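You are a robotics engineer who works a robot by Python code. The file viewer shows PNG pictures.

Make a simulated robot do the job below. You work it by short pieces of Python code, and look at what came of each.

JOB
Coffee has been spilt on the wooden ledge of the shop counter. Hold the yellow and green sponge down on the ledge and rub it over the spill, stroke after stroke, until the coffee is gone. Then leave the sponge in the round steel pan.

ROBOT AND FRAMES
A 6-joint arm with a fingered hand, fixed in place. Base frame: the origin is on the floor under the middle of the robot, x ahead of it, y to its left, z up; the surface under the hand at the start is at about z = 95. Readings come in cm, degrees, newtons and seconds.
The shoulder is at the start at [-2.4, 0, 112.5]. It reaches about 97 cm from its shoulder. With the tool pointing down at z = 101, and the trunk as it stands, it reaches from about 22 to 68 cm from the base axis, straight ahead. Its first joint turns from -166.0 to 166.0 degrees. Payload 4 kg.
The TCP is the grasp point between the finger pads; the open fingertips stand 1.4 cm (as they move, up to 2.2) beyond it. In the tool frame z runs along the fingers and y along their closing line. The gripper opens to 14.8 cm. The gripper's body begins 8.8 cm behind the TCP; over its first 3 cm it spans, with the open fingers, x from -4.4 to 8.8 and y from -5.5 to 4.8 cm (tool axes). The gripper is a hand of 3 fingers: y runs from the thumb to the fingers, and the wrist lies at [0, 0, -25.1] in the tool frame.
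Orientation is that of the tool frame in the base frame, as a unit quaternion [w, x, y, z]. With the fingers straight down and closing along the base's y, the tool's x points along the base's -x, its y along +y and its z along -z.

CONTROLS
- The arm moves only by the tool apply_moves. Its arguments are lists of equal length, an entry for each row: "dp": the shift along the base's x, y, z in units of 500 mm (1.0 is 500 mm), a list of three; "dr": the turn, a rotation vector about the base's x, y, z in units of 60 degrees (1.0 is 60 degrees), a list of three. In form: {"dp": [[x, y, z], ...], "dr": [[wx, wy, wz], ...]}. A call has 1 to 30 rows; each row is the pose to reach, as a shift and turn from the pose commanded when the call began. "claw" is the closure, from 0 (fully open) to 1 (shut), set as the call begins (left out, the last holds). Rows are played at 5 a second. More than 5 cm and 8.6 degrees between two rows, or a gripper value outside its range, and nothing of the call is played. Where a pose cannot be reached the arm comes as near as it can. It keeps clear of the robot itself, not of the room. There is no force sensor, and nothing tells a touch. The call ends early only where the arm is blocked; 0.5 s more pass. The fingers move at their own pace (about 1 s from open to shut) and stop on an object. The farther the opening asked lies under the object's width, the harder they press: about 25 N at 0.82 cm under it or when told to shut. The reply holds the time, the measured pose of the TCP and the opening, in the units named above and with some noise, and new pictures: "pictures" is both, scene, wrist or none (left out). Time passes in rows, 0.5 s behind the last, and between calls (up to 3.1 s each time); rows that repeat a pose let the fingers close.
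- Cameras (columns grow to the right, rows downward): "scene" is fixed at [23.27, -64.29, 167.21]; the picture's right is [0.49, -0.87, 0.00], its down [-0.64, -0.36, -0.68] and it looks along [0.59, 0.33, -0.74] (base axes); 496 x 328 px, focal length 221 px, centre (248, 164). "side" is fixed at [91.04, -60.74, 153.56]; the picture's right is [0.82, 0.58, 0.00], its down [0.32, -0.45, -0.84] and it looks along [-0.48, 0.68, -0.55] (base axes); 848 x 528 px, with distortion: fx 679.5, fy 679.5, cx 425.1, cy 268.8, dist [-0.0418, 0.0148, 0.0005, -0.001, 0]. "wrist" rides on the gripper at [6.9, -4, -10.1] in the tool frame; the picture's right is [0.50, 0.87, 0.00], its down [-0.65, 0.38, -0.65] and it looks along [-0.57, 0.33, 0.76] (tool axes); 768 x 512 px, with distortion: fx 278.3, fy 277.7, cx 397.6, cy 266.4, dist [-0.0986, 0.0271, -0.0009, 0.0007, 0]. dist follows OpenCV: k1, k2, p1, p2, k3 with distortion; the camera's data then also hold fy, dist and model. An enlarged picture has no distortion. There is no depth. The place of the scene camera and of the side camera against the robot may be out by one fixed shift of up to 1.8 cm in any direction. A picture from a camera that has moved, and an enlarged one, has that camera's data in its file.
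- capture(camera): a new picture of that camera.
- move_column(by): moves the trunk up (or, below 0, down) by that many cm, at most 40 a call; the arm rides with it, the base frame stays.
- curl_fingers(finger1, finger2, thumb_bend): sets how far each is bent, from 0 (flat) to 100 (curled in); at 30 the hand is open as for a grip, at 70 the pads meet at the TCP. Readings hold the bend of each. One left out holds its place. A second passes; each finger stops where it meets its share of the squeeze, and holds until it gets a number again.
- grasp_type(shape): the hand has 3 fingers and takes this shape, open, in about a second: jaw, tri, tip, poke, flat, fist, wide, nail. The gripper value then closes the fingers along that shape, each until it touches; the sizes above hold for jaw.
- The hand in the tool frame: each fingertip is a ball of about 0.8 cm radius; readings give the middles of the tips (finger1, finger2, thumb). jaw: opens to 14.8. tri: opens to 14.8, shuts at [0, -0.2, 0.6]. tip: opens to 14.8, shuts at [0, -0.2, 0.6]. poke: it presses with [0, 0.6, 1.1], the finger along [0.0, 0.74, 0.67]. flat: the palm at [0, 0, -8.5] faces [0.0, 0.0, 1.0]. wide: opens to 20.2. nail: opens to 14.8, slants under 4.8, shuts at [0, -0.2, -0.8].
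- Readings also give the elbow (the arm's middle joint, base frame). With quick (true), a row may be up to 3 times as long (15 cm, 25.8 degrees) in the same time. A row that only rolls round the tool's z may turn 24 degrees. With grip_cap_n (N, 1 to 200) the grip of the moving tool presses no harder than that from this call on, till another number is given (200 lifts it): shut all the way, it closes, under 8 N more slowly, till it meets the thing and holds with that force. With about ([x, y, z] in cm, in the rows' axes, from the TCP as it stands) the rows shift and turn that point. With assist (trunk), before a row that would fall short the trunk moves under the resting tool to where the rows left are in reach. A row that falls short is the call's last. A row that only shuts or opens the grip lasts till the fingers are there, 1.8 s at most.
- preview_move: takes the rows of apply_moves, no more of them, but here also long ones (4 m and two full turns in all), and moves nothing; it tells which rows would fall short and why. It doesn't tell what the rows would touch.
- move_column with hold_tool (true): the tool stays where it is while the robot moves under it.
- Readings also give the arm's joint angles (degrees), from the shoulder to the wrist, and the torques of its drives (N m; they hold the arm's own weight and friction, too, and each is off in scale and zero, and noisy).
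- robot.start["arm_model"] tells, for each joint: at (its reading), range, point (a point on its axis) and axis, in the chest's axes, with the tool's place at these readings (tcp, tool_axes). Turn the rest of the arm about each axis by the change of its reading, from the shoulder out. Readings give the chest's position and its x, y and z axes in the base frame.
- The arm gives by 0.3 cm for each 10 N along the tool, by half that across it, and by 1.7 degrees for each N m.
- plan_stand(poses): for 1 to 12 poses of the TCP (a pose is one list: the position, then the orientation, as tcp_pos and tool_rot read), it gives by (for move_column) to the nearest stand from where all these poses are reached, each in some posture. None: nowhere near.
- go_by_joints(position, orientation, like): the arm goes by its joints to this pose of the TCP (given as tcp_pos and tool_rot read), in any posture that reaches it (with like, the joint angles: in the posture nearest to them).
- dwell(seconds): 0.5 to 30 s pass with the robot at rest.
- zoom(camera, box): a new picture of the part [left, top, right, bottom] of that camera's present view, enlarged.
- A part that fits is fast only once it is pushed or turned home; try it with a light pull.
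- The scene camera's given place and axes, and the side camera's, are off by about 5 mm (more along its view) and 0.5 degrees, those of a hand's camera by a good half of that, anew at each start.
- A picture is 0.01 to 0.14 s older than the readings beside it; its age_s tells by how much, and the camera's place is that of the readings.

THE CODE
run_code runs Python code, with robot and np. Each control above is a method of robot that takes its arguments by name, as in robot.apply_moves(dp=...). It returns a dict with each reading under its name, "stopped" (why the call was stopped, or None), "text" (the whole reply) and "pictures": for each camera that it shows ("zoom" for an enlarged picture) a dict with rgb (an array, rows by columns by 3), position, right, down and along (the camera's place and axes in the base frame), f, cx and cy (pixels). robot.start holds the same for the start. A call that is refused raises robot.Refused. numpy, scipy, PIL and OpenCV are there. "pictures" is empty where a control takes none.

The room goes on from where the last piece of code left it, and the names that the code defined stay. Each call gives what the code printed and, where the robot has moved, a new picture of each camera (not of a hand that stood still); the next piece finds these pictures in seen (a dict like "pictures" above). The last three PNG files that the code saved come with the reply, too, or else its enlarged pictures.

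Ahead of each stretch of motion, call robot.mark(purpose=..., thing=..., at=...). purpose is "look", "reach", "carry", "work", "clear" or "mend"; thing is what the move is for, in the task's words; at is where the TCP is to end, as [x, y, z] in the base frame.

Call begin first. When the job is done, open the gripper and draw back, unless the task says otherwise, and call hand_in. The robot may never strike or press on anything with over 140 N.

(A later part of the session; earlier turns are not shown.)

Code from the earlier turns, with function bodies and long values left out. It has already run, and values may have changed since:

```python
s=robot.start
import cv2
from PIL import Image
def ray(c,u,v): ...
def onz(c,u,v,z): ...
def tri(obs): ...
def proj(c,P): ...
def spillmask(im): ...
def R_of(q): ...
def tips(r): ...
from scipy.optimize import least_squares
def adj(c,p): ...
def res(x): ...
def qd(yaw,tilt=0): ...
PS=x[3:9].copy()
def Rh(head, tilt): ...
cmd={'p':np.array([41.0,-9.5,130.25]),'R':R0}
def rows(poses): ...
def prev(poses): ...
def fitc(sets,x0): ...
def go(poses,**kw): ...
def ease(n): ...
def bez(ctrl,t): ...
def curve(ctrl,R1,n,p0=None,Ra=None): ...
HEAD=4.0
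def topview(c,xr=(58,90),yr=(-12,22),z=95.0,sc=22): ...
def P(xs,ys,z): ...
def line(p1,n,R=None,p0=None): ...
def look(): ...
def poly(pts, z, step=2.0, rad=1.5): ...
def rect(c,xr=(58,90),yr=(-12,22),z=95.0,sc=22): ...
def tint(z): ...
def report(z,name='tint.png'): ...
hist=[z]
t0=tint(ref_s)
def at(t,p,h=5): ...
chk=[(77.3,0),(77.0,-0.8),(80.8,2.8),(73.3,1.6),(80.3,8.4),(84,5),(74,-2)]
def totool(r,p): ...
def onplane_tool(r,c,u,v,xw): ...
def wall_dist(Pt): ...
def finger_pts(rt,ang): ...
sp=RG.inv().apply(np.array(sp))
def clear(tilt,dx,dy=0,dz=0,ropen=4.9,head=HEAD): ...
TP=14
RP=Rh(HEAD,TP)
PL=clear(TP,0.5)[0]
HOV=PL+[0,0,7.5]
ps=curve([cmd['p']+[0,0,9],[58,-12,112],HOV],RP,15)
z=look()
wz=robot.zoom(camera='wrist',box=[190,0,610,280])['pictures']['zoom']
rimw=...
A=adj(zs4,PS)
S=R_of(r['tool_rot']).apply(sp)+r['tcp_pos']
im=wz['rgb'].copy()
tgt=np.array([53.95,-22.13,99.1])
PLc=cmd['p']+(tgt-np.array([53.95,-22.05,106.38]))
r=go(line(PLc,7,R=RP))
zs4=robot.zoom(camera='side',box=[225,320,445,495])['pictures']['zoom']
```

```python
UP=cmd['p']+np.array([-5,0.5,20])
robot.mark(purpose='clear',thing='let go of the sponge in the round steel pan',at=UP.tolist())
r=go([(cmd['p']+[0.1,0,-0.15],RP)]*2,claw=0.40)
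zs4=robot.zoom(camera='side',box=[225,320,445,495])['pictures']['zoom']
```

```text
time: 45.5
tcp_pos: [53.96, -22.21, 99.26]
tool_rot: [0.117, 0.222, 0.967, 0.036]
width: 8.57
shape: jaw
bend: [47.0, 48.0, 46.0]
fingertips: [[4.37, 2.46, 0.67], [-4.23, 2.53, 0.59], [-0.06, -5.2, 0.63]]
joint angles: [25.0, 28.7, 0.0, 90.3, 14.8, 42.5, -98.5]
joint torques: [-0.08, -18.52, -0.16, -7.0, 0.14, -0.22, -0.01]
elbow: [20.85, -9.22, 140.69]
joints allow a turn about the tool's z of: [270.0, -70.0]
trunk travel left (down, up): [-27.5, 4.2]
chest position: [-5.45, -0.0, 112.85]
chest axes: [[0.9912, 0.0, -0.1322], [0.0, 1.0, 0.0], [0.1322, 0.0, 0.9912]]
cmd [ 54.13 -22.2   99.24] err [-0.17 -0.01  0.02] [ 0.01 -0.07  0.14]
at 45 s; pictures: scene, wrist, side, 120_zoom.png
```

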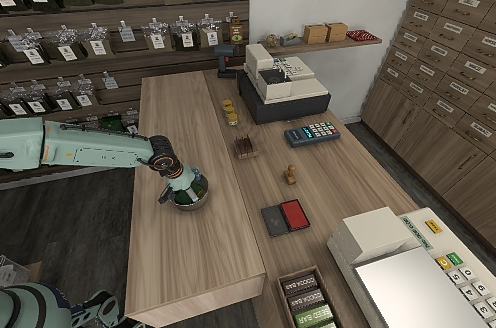

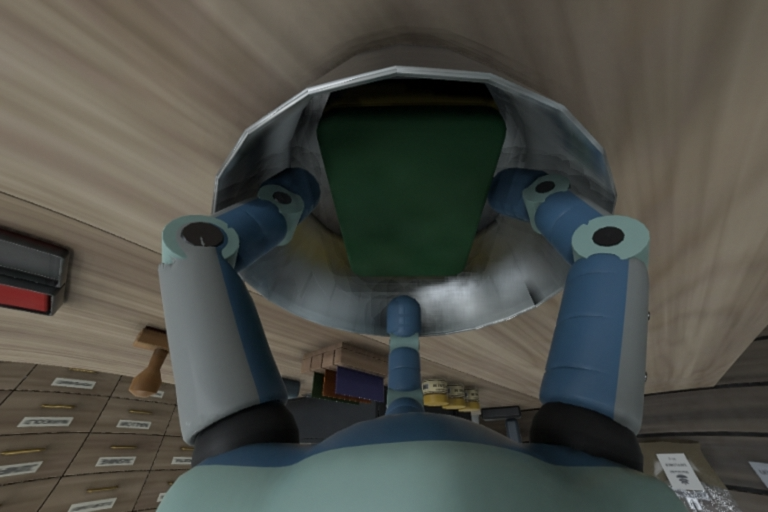

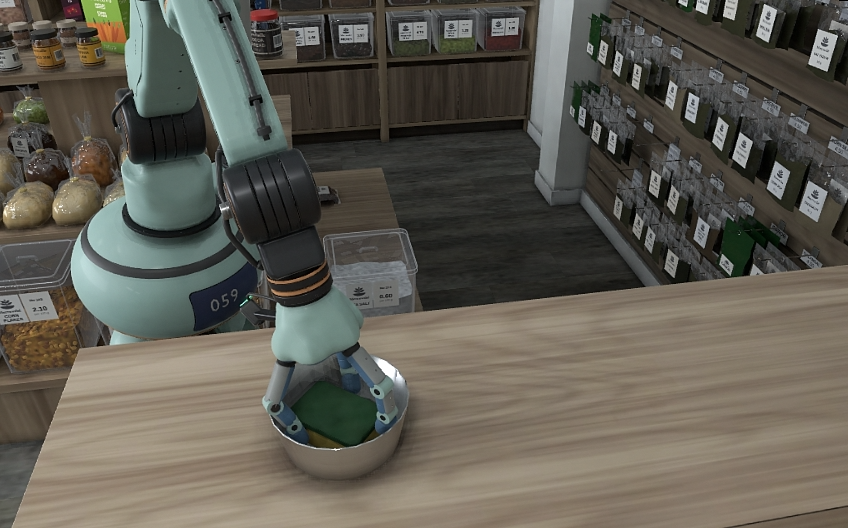

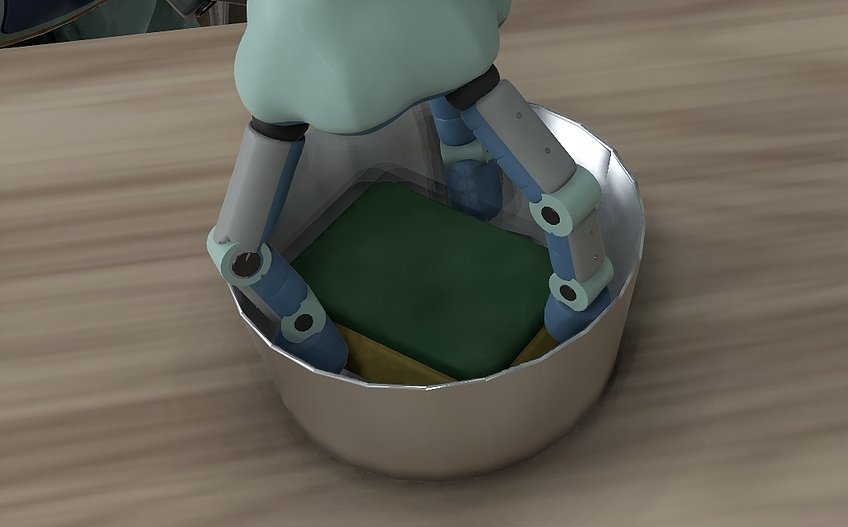

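```python
A=adj(zs4,PS)
rs=[(427,388),(365,383),(304,362),(246,321),(226,283),(500,373),(560,346),(620,297),(644,235),(637,185),(610,150),(580,124)]
wk=robot.capture(camera='wrist')['pictures']['wrist']
rw=[(395,66),(308,88),(243,131),(215,180),(492,72),(562,106),(604,152),(617,200),(535,303),(470,329),(400,335),(320,323)]
print(fitc([(A,rs)],[53,-22,100.85,7.4]),fitc([(A,rs),(wk,rw)],[53,-22,100.85,7.4]))
for nm,c,pts in(('side',A,rs),('wrist',wk,rw)):
    Pp=np.array([onz(c,u,v,100.85)[:2] for u,v in pts])
    so=least_squares(lambda p:np.hypot(*(Pp-p[:2]).T)-p[2],[53,-22,7]);print(nm,so.x,np.round(so.fun,2))
PANC=so.x[:2]
for dz in (0,1,2,3,4):
    out=[]
    for ang in(30,150,270):
        F,rad=finger_pts(5.1,ang);out.append((wall_dist(RP.apply(F)+np.array(r['tcp_pos'])+[0,0,dz])-rad).min())
    print(dz,np.round(out,2))
```

```text
(array([ 91.38, -59.77, 152.12,   0.  ]), np.float64(5.883916738063524e-07)) (array([ 53.06, -21.56, 100.6 ,   7.39]), np.float64(0.25141777374832497))
side [ 53.15 -21.67   7.44] [ 0.04 -0.02 -0.09  0.04  0.06 -0.04 -0.05  0.09  0.04  0.05 -0.09 -0.02]
wrist [ 52.69 -21.69   7.09] [-0.02 -0.03 -0.   -0.01  0.02 -0.01  0.02  0.09 -0.15  0.1  -0.05  0.05]
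0 [ 1.22 -0.29  0.24]
1 [ 1.65 -0.06  0.62]
2 [1.99 0.56 0.85]
3 [2.21 1.44 1.07]
4 [2.49 2.38 1.47]
at 45 s; pictures: none, as the robot has not moved
```

```python
p0=cmd['p'].copy()
UP=p0+np.array([-6,2,21])
robot.mark(purpose='clear',thing='draw the hand back from the sponge and the pan',at=UP.tolist())
r=go([(p0+d,RP) for d in np.array([[-0.2,0.1,0.7],[-0.45,0.25,2.0],[-0.65,0.35,4.0],[-1.0,0.45,6.5]])])
if not r['stopped']:
    r=go(line(UP,6,R=RP),claw=0.0)
z=look();hist.append(z)
for p in chk: print(p,[round(at(tint(h),p)-at(t0,p),3) for h in hist])
zf=robot.zoom(camera='side',box=[220,300,720,510])['pictures']['zoom']
Image.fromarray(zf['rgb']).save('final.png')
```

```text
time: 46.8
tcp_pos: [53.09, -21.75, 105.71]
tool_rot: [0.118, 0.222, 0.967, 0.036]
width: 9.06
shape: jaw
bend: [46.0, 46.0, 46.0]
fingertips: [[4.6, 2.7, 0.55], [-4.61, 2.66, 0.61], [0.0, -5.33, 0.61]]
joint angles: [25.5, 22.9, 0.0, 88.5, 13.2, 50.0, -96.5]
joint torques: [0.14, -17.58, -0.09, -7.52, 0.24, -0.31, -0.07]
elbow: [17.92, -7.79, 143.11]
joints allow a turn about the tool's z of: [270.0, -70.0]
trunk travel left (down, up): [-27.5, 4.2]
chest position: [-5.44, -0.0, 112.85]
chest axes: [[0.9912, 0.0, -0.1323], [0.0, 1.0, 0.0], [0.1323, 0.0, 0.9912]]
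cmd [ 53.13 -21.75 105.74] err [-0.04 -0.   -0.03] [-0.01 -0.18  0.14]
time: 48.5
tcp_pos: [47.82, -20.15, 120.13]
tool_rot: [0.117, 0.222, 0.967, 0.036]
width: 14.66
shape: jaw
bend: [30.0, 30.0, 31.0]
fingertips: [[7.13, 4.07, 0.6], [-7.15, 4.08, 0.57], [-0.07, -8.2, 0.52]]
joint angles: [27.5, 9.4, 0.0, 84.8, 11.7, 67.2, -94.5]
joint torques: [-0.01, -13.34, -0.47, -8.63, 0.22, -0.27, -0.03]
elbow: [11.0, -4.57, 147.33]
joints allow a turn about the tool's z of: [260.0, -70.0]
trunk travel left (down, up): [-27.5, 4.2]
chest position: [-5.44, -0.01, 112.85]
chest axes: [[0.9912, 0.0, -0.1323], [0.0, 1.0, 0.0001], [0.1323, -0.0001, 0.9912]]
cmd [ 48.13 -20.2  120.24] err [-0.31  0.05 -0.11] [ 0.01 -0.07  0.14]
(77.3, 0) [0.066, 0.054, 0.04, 0.027, 0.024, 0.024, 0.025]
(77.0, -0.8) [0.059, 0.044, 0.029, 0.017, 0.018, 0.012, 0.012]
(80.8, 2.8) [0.056, 0.043, 0.026, 0.015, 0.017, 0.015, 0.015]
(73.3, 1.6) [0.053, 0.037, 0.026, 0.011, 0.013, 0.008, 0.012]
(80.3, 8.4) [0.057, 0.042, 0.023, 0.017, 0.015, 0.012, 0.014]
(84, 5) [0.003, 0.0, 0.001, 0.002, -0.0, 0.001, 0.001]
(74, -2) [0.002, 0.002, -0.0, 0.001, 0.001, -0.003, -0.0]
at 48 s; pictures: scene, wrist, side, side_z.png, top.png, final.png
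```

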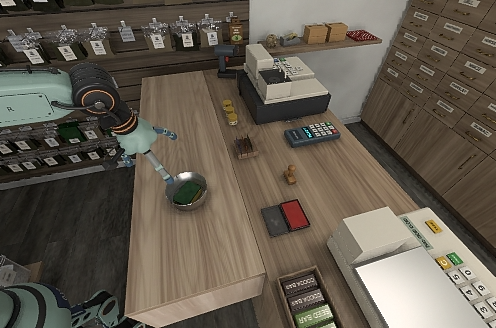

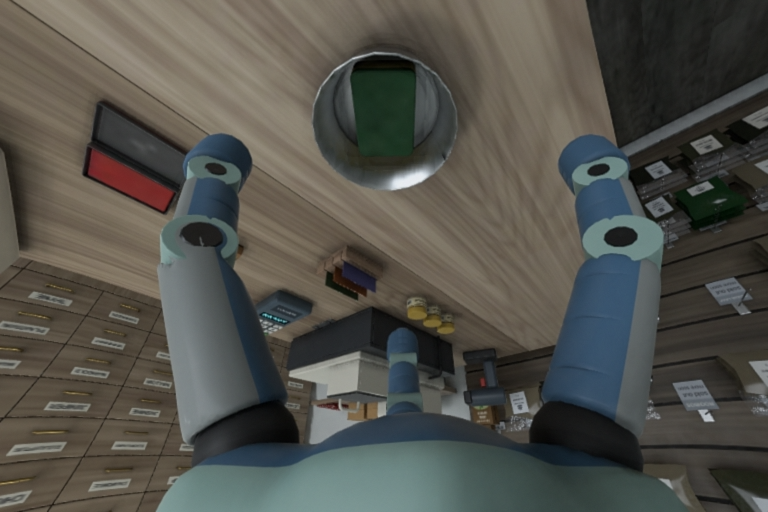

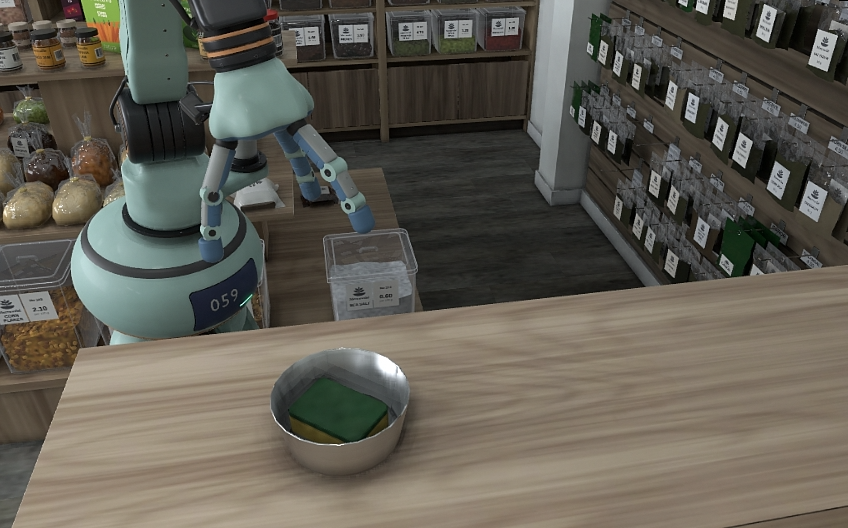

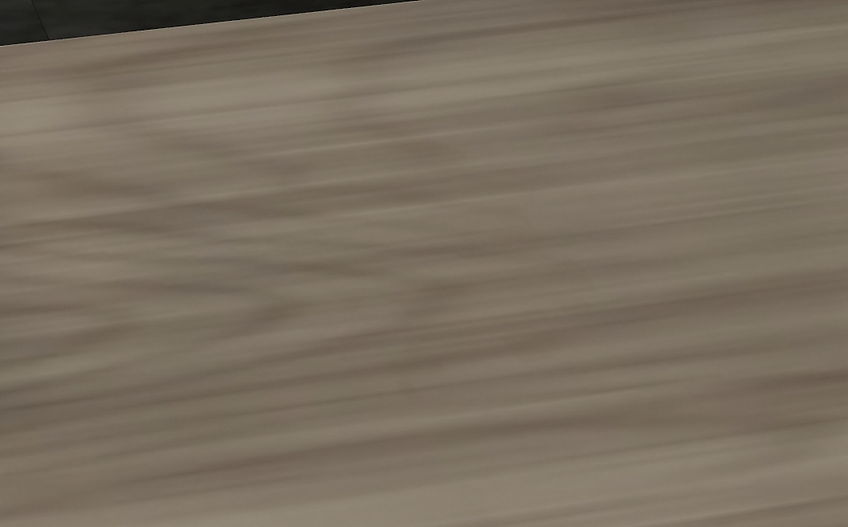

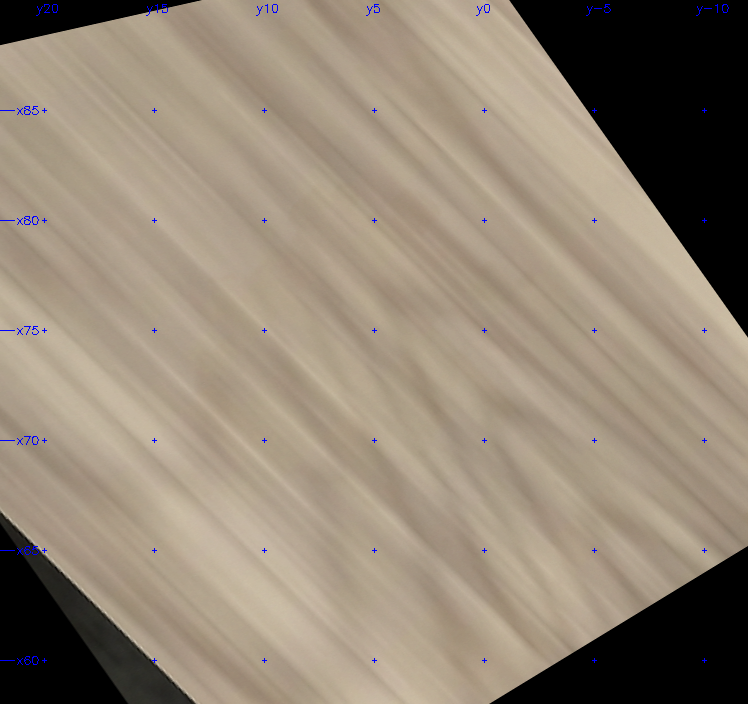

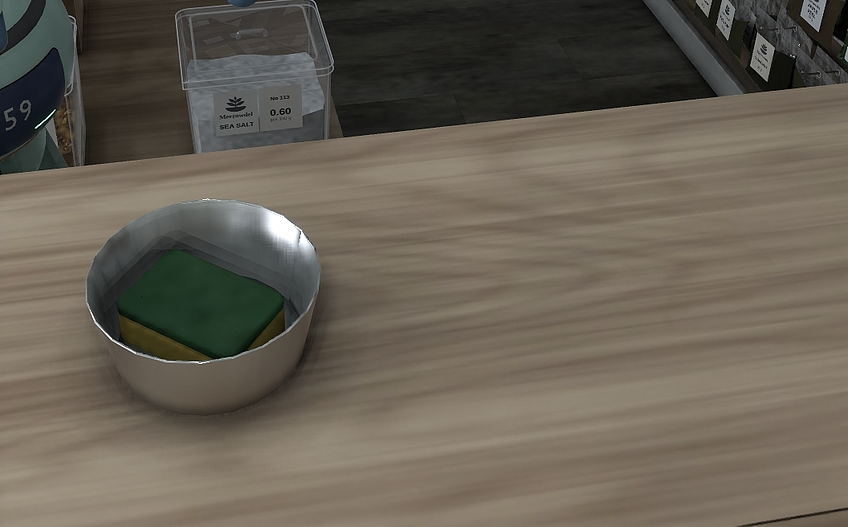

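```python
A=adj(zf,PS)
pts=[(207,199),(268,210),(305,237),(320,272),(304,315),(258,349),(195,362),(135,354),(97,325),(87,285),(110,240),(155,209)]
Pp=np.array([onz(A,u,v,100.85)[:2] for u,v in pts])
so=least_squares(lambda p:np.hypot(*(Pp-p[:2]).T)-p[2],[53,-22,7]);print(so.x,np.linalg.norm(so.x[:2]-[53.5,-22.14]))
a=s['pictures']['scene']['rgb'].astype(float);b=seen['scene']['rgb'].astype(float)
d=cv2.GaussianBlur(np.abs(a-b).max(2),(0,0),1)
Image.fromarray(np.clip(d*5,0,255).astype(np.uint8)).resize((992,656)).save('diff.png')
```

```text
[ 52.96 -21.21   7.41] 1.07520509749878
at 48 s; pictures: diff.png
```

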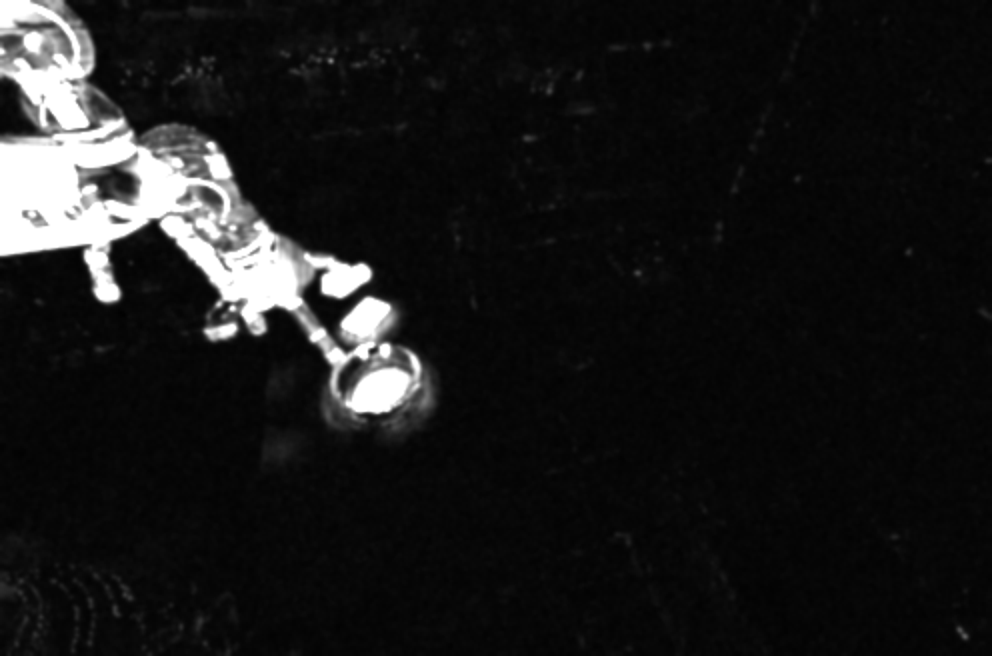

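Request:
hand_in()

```text
Handed in.
```

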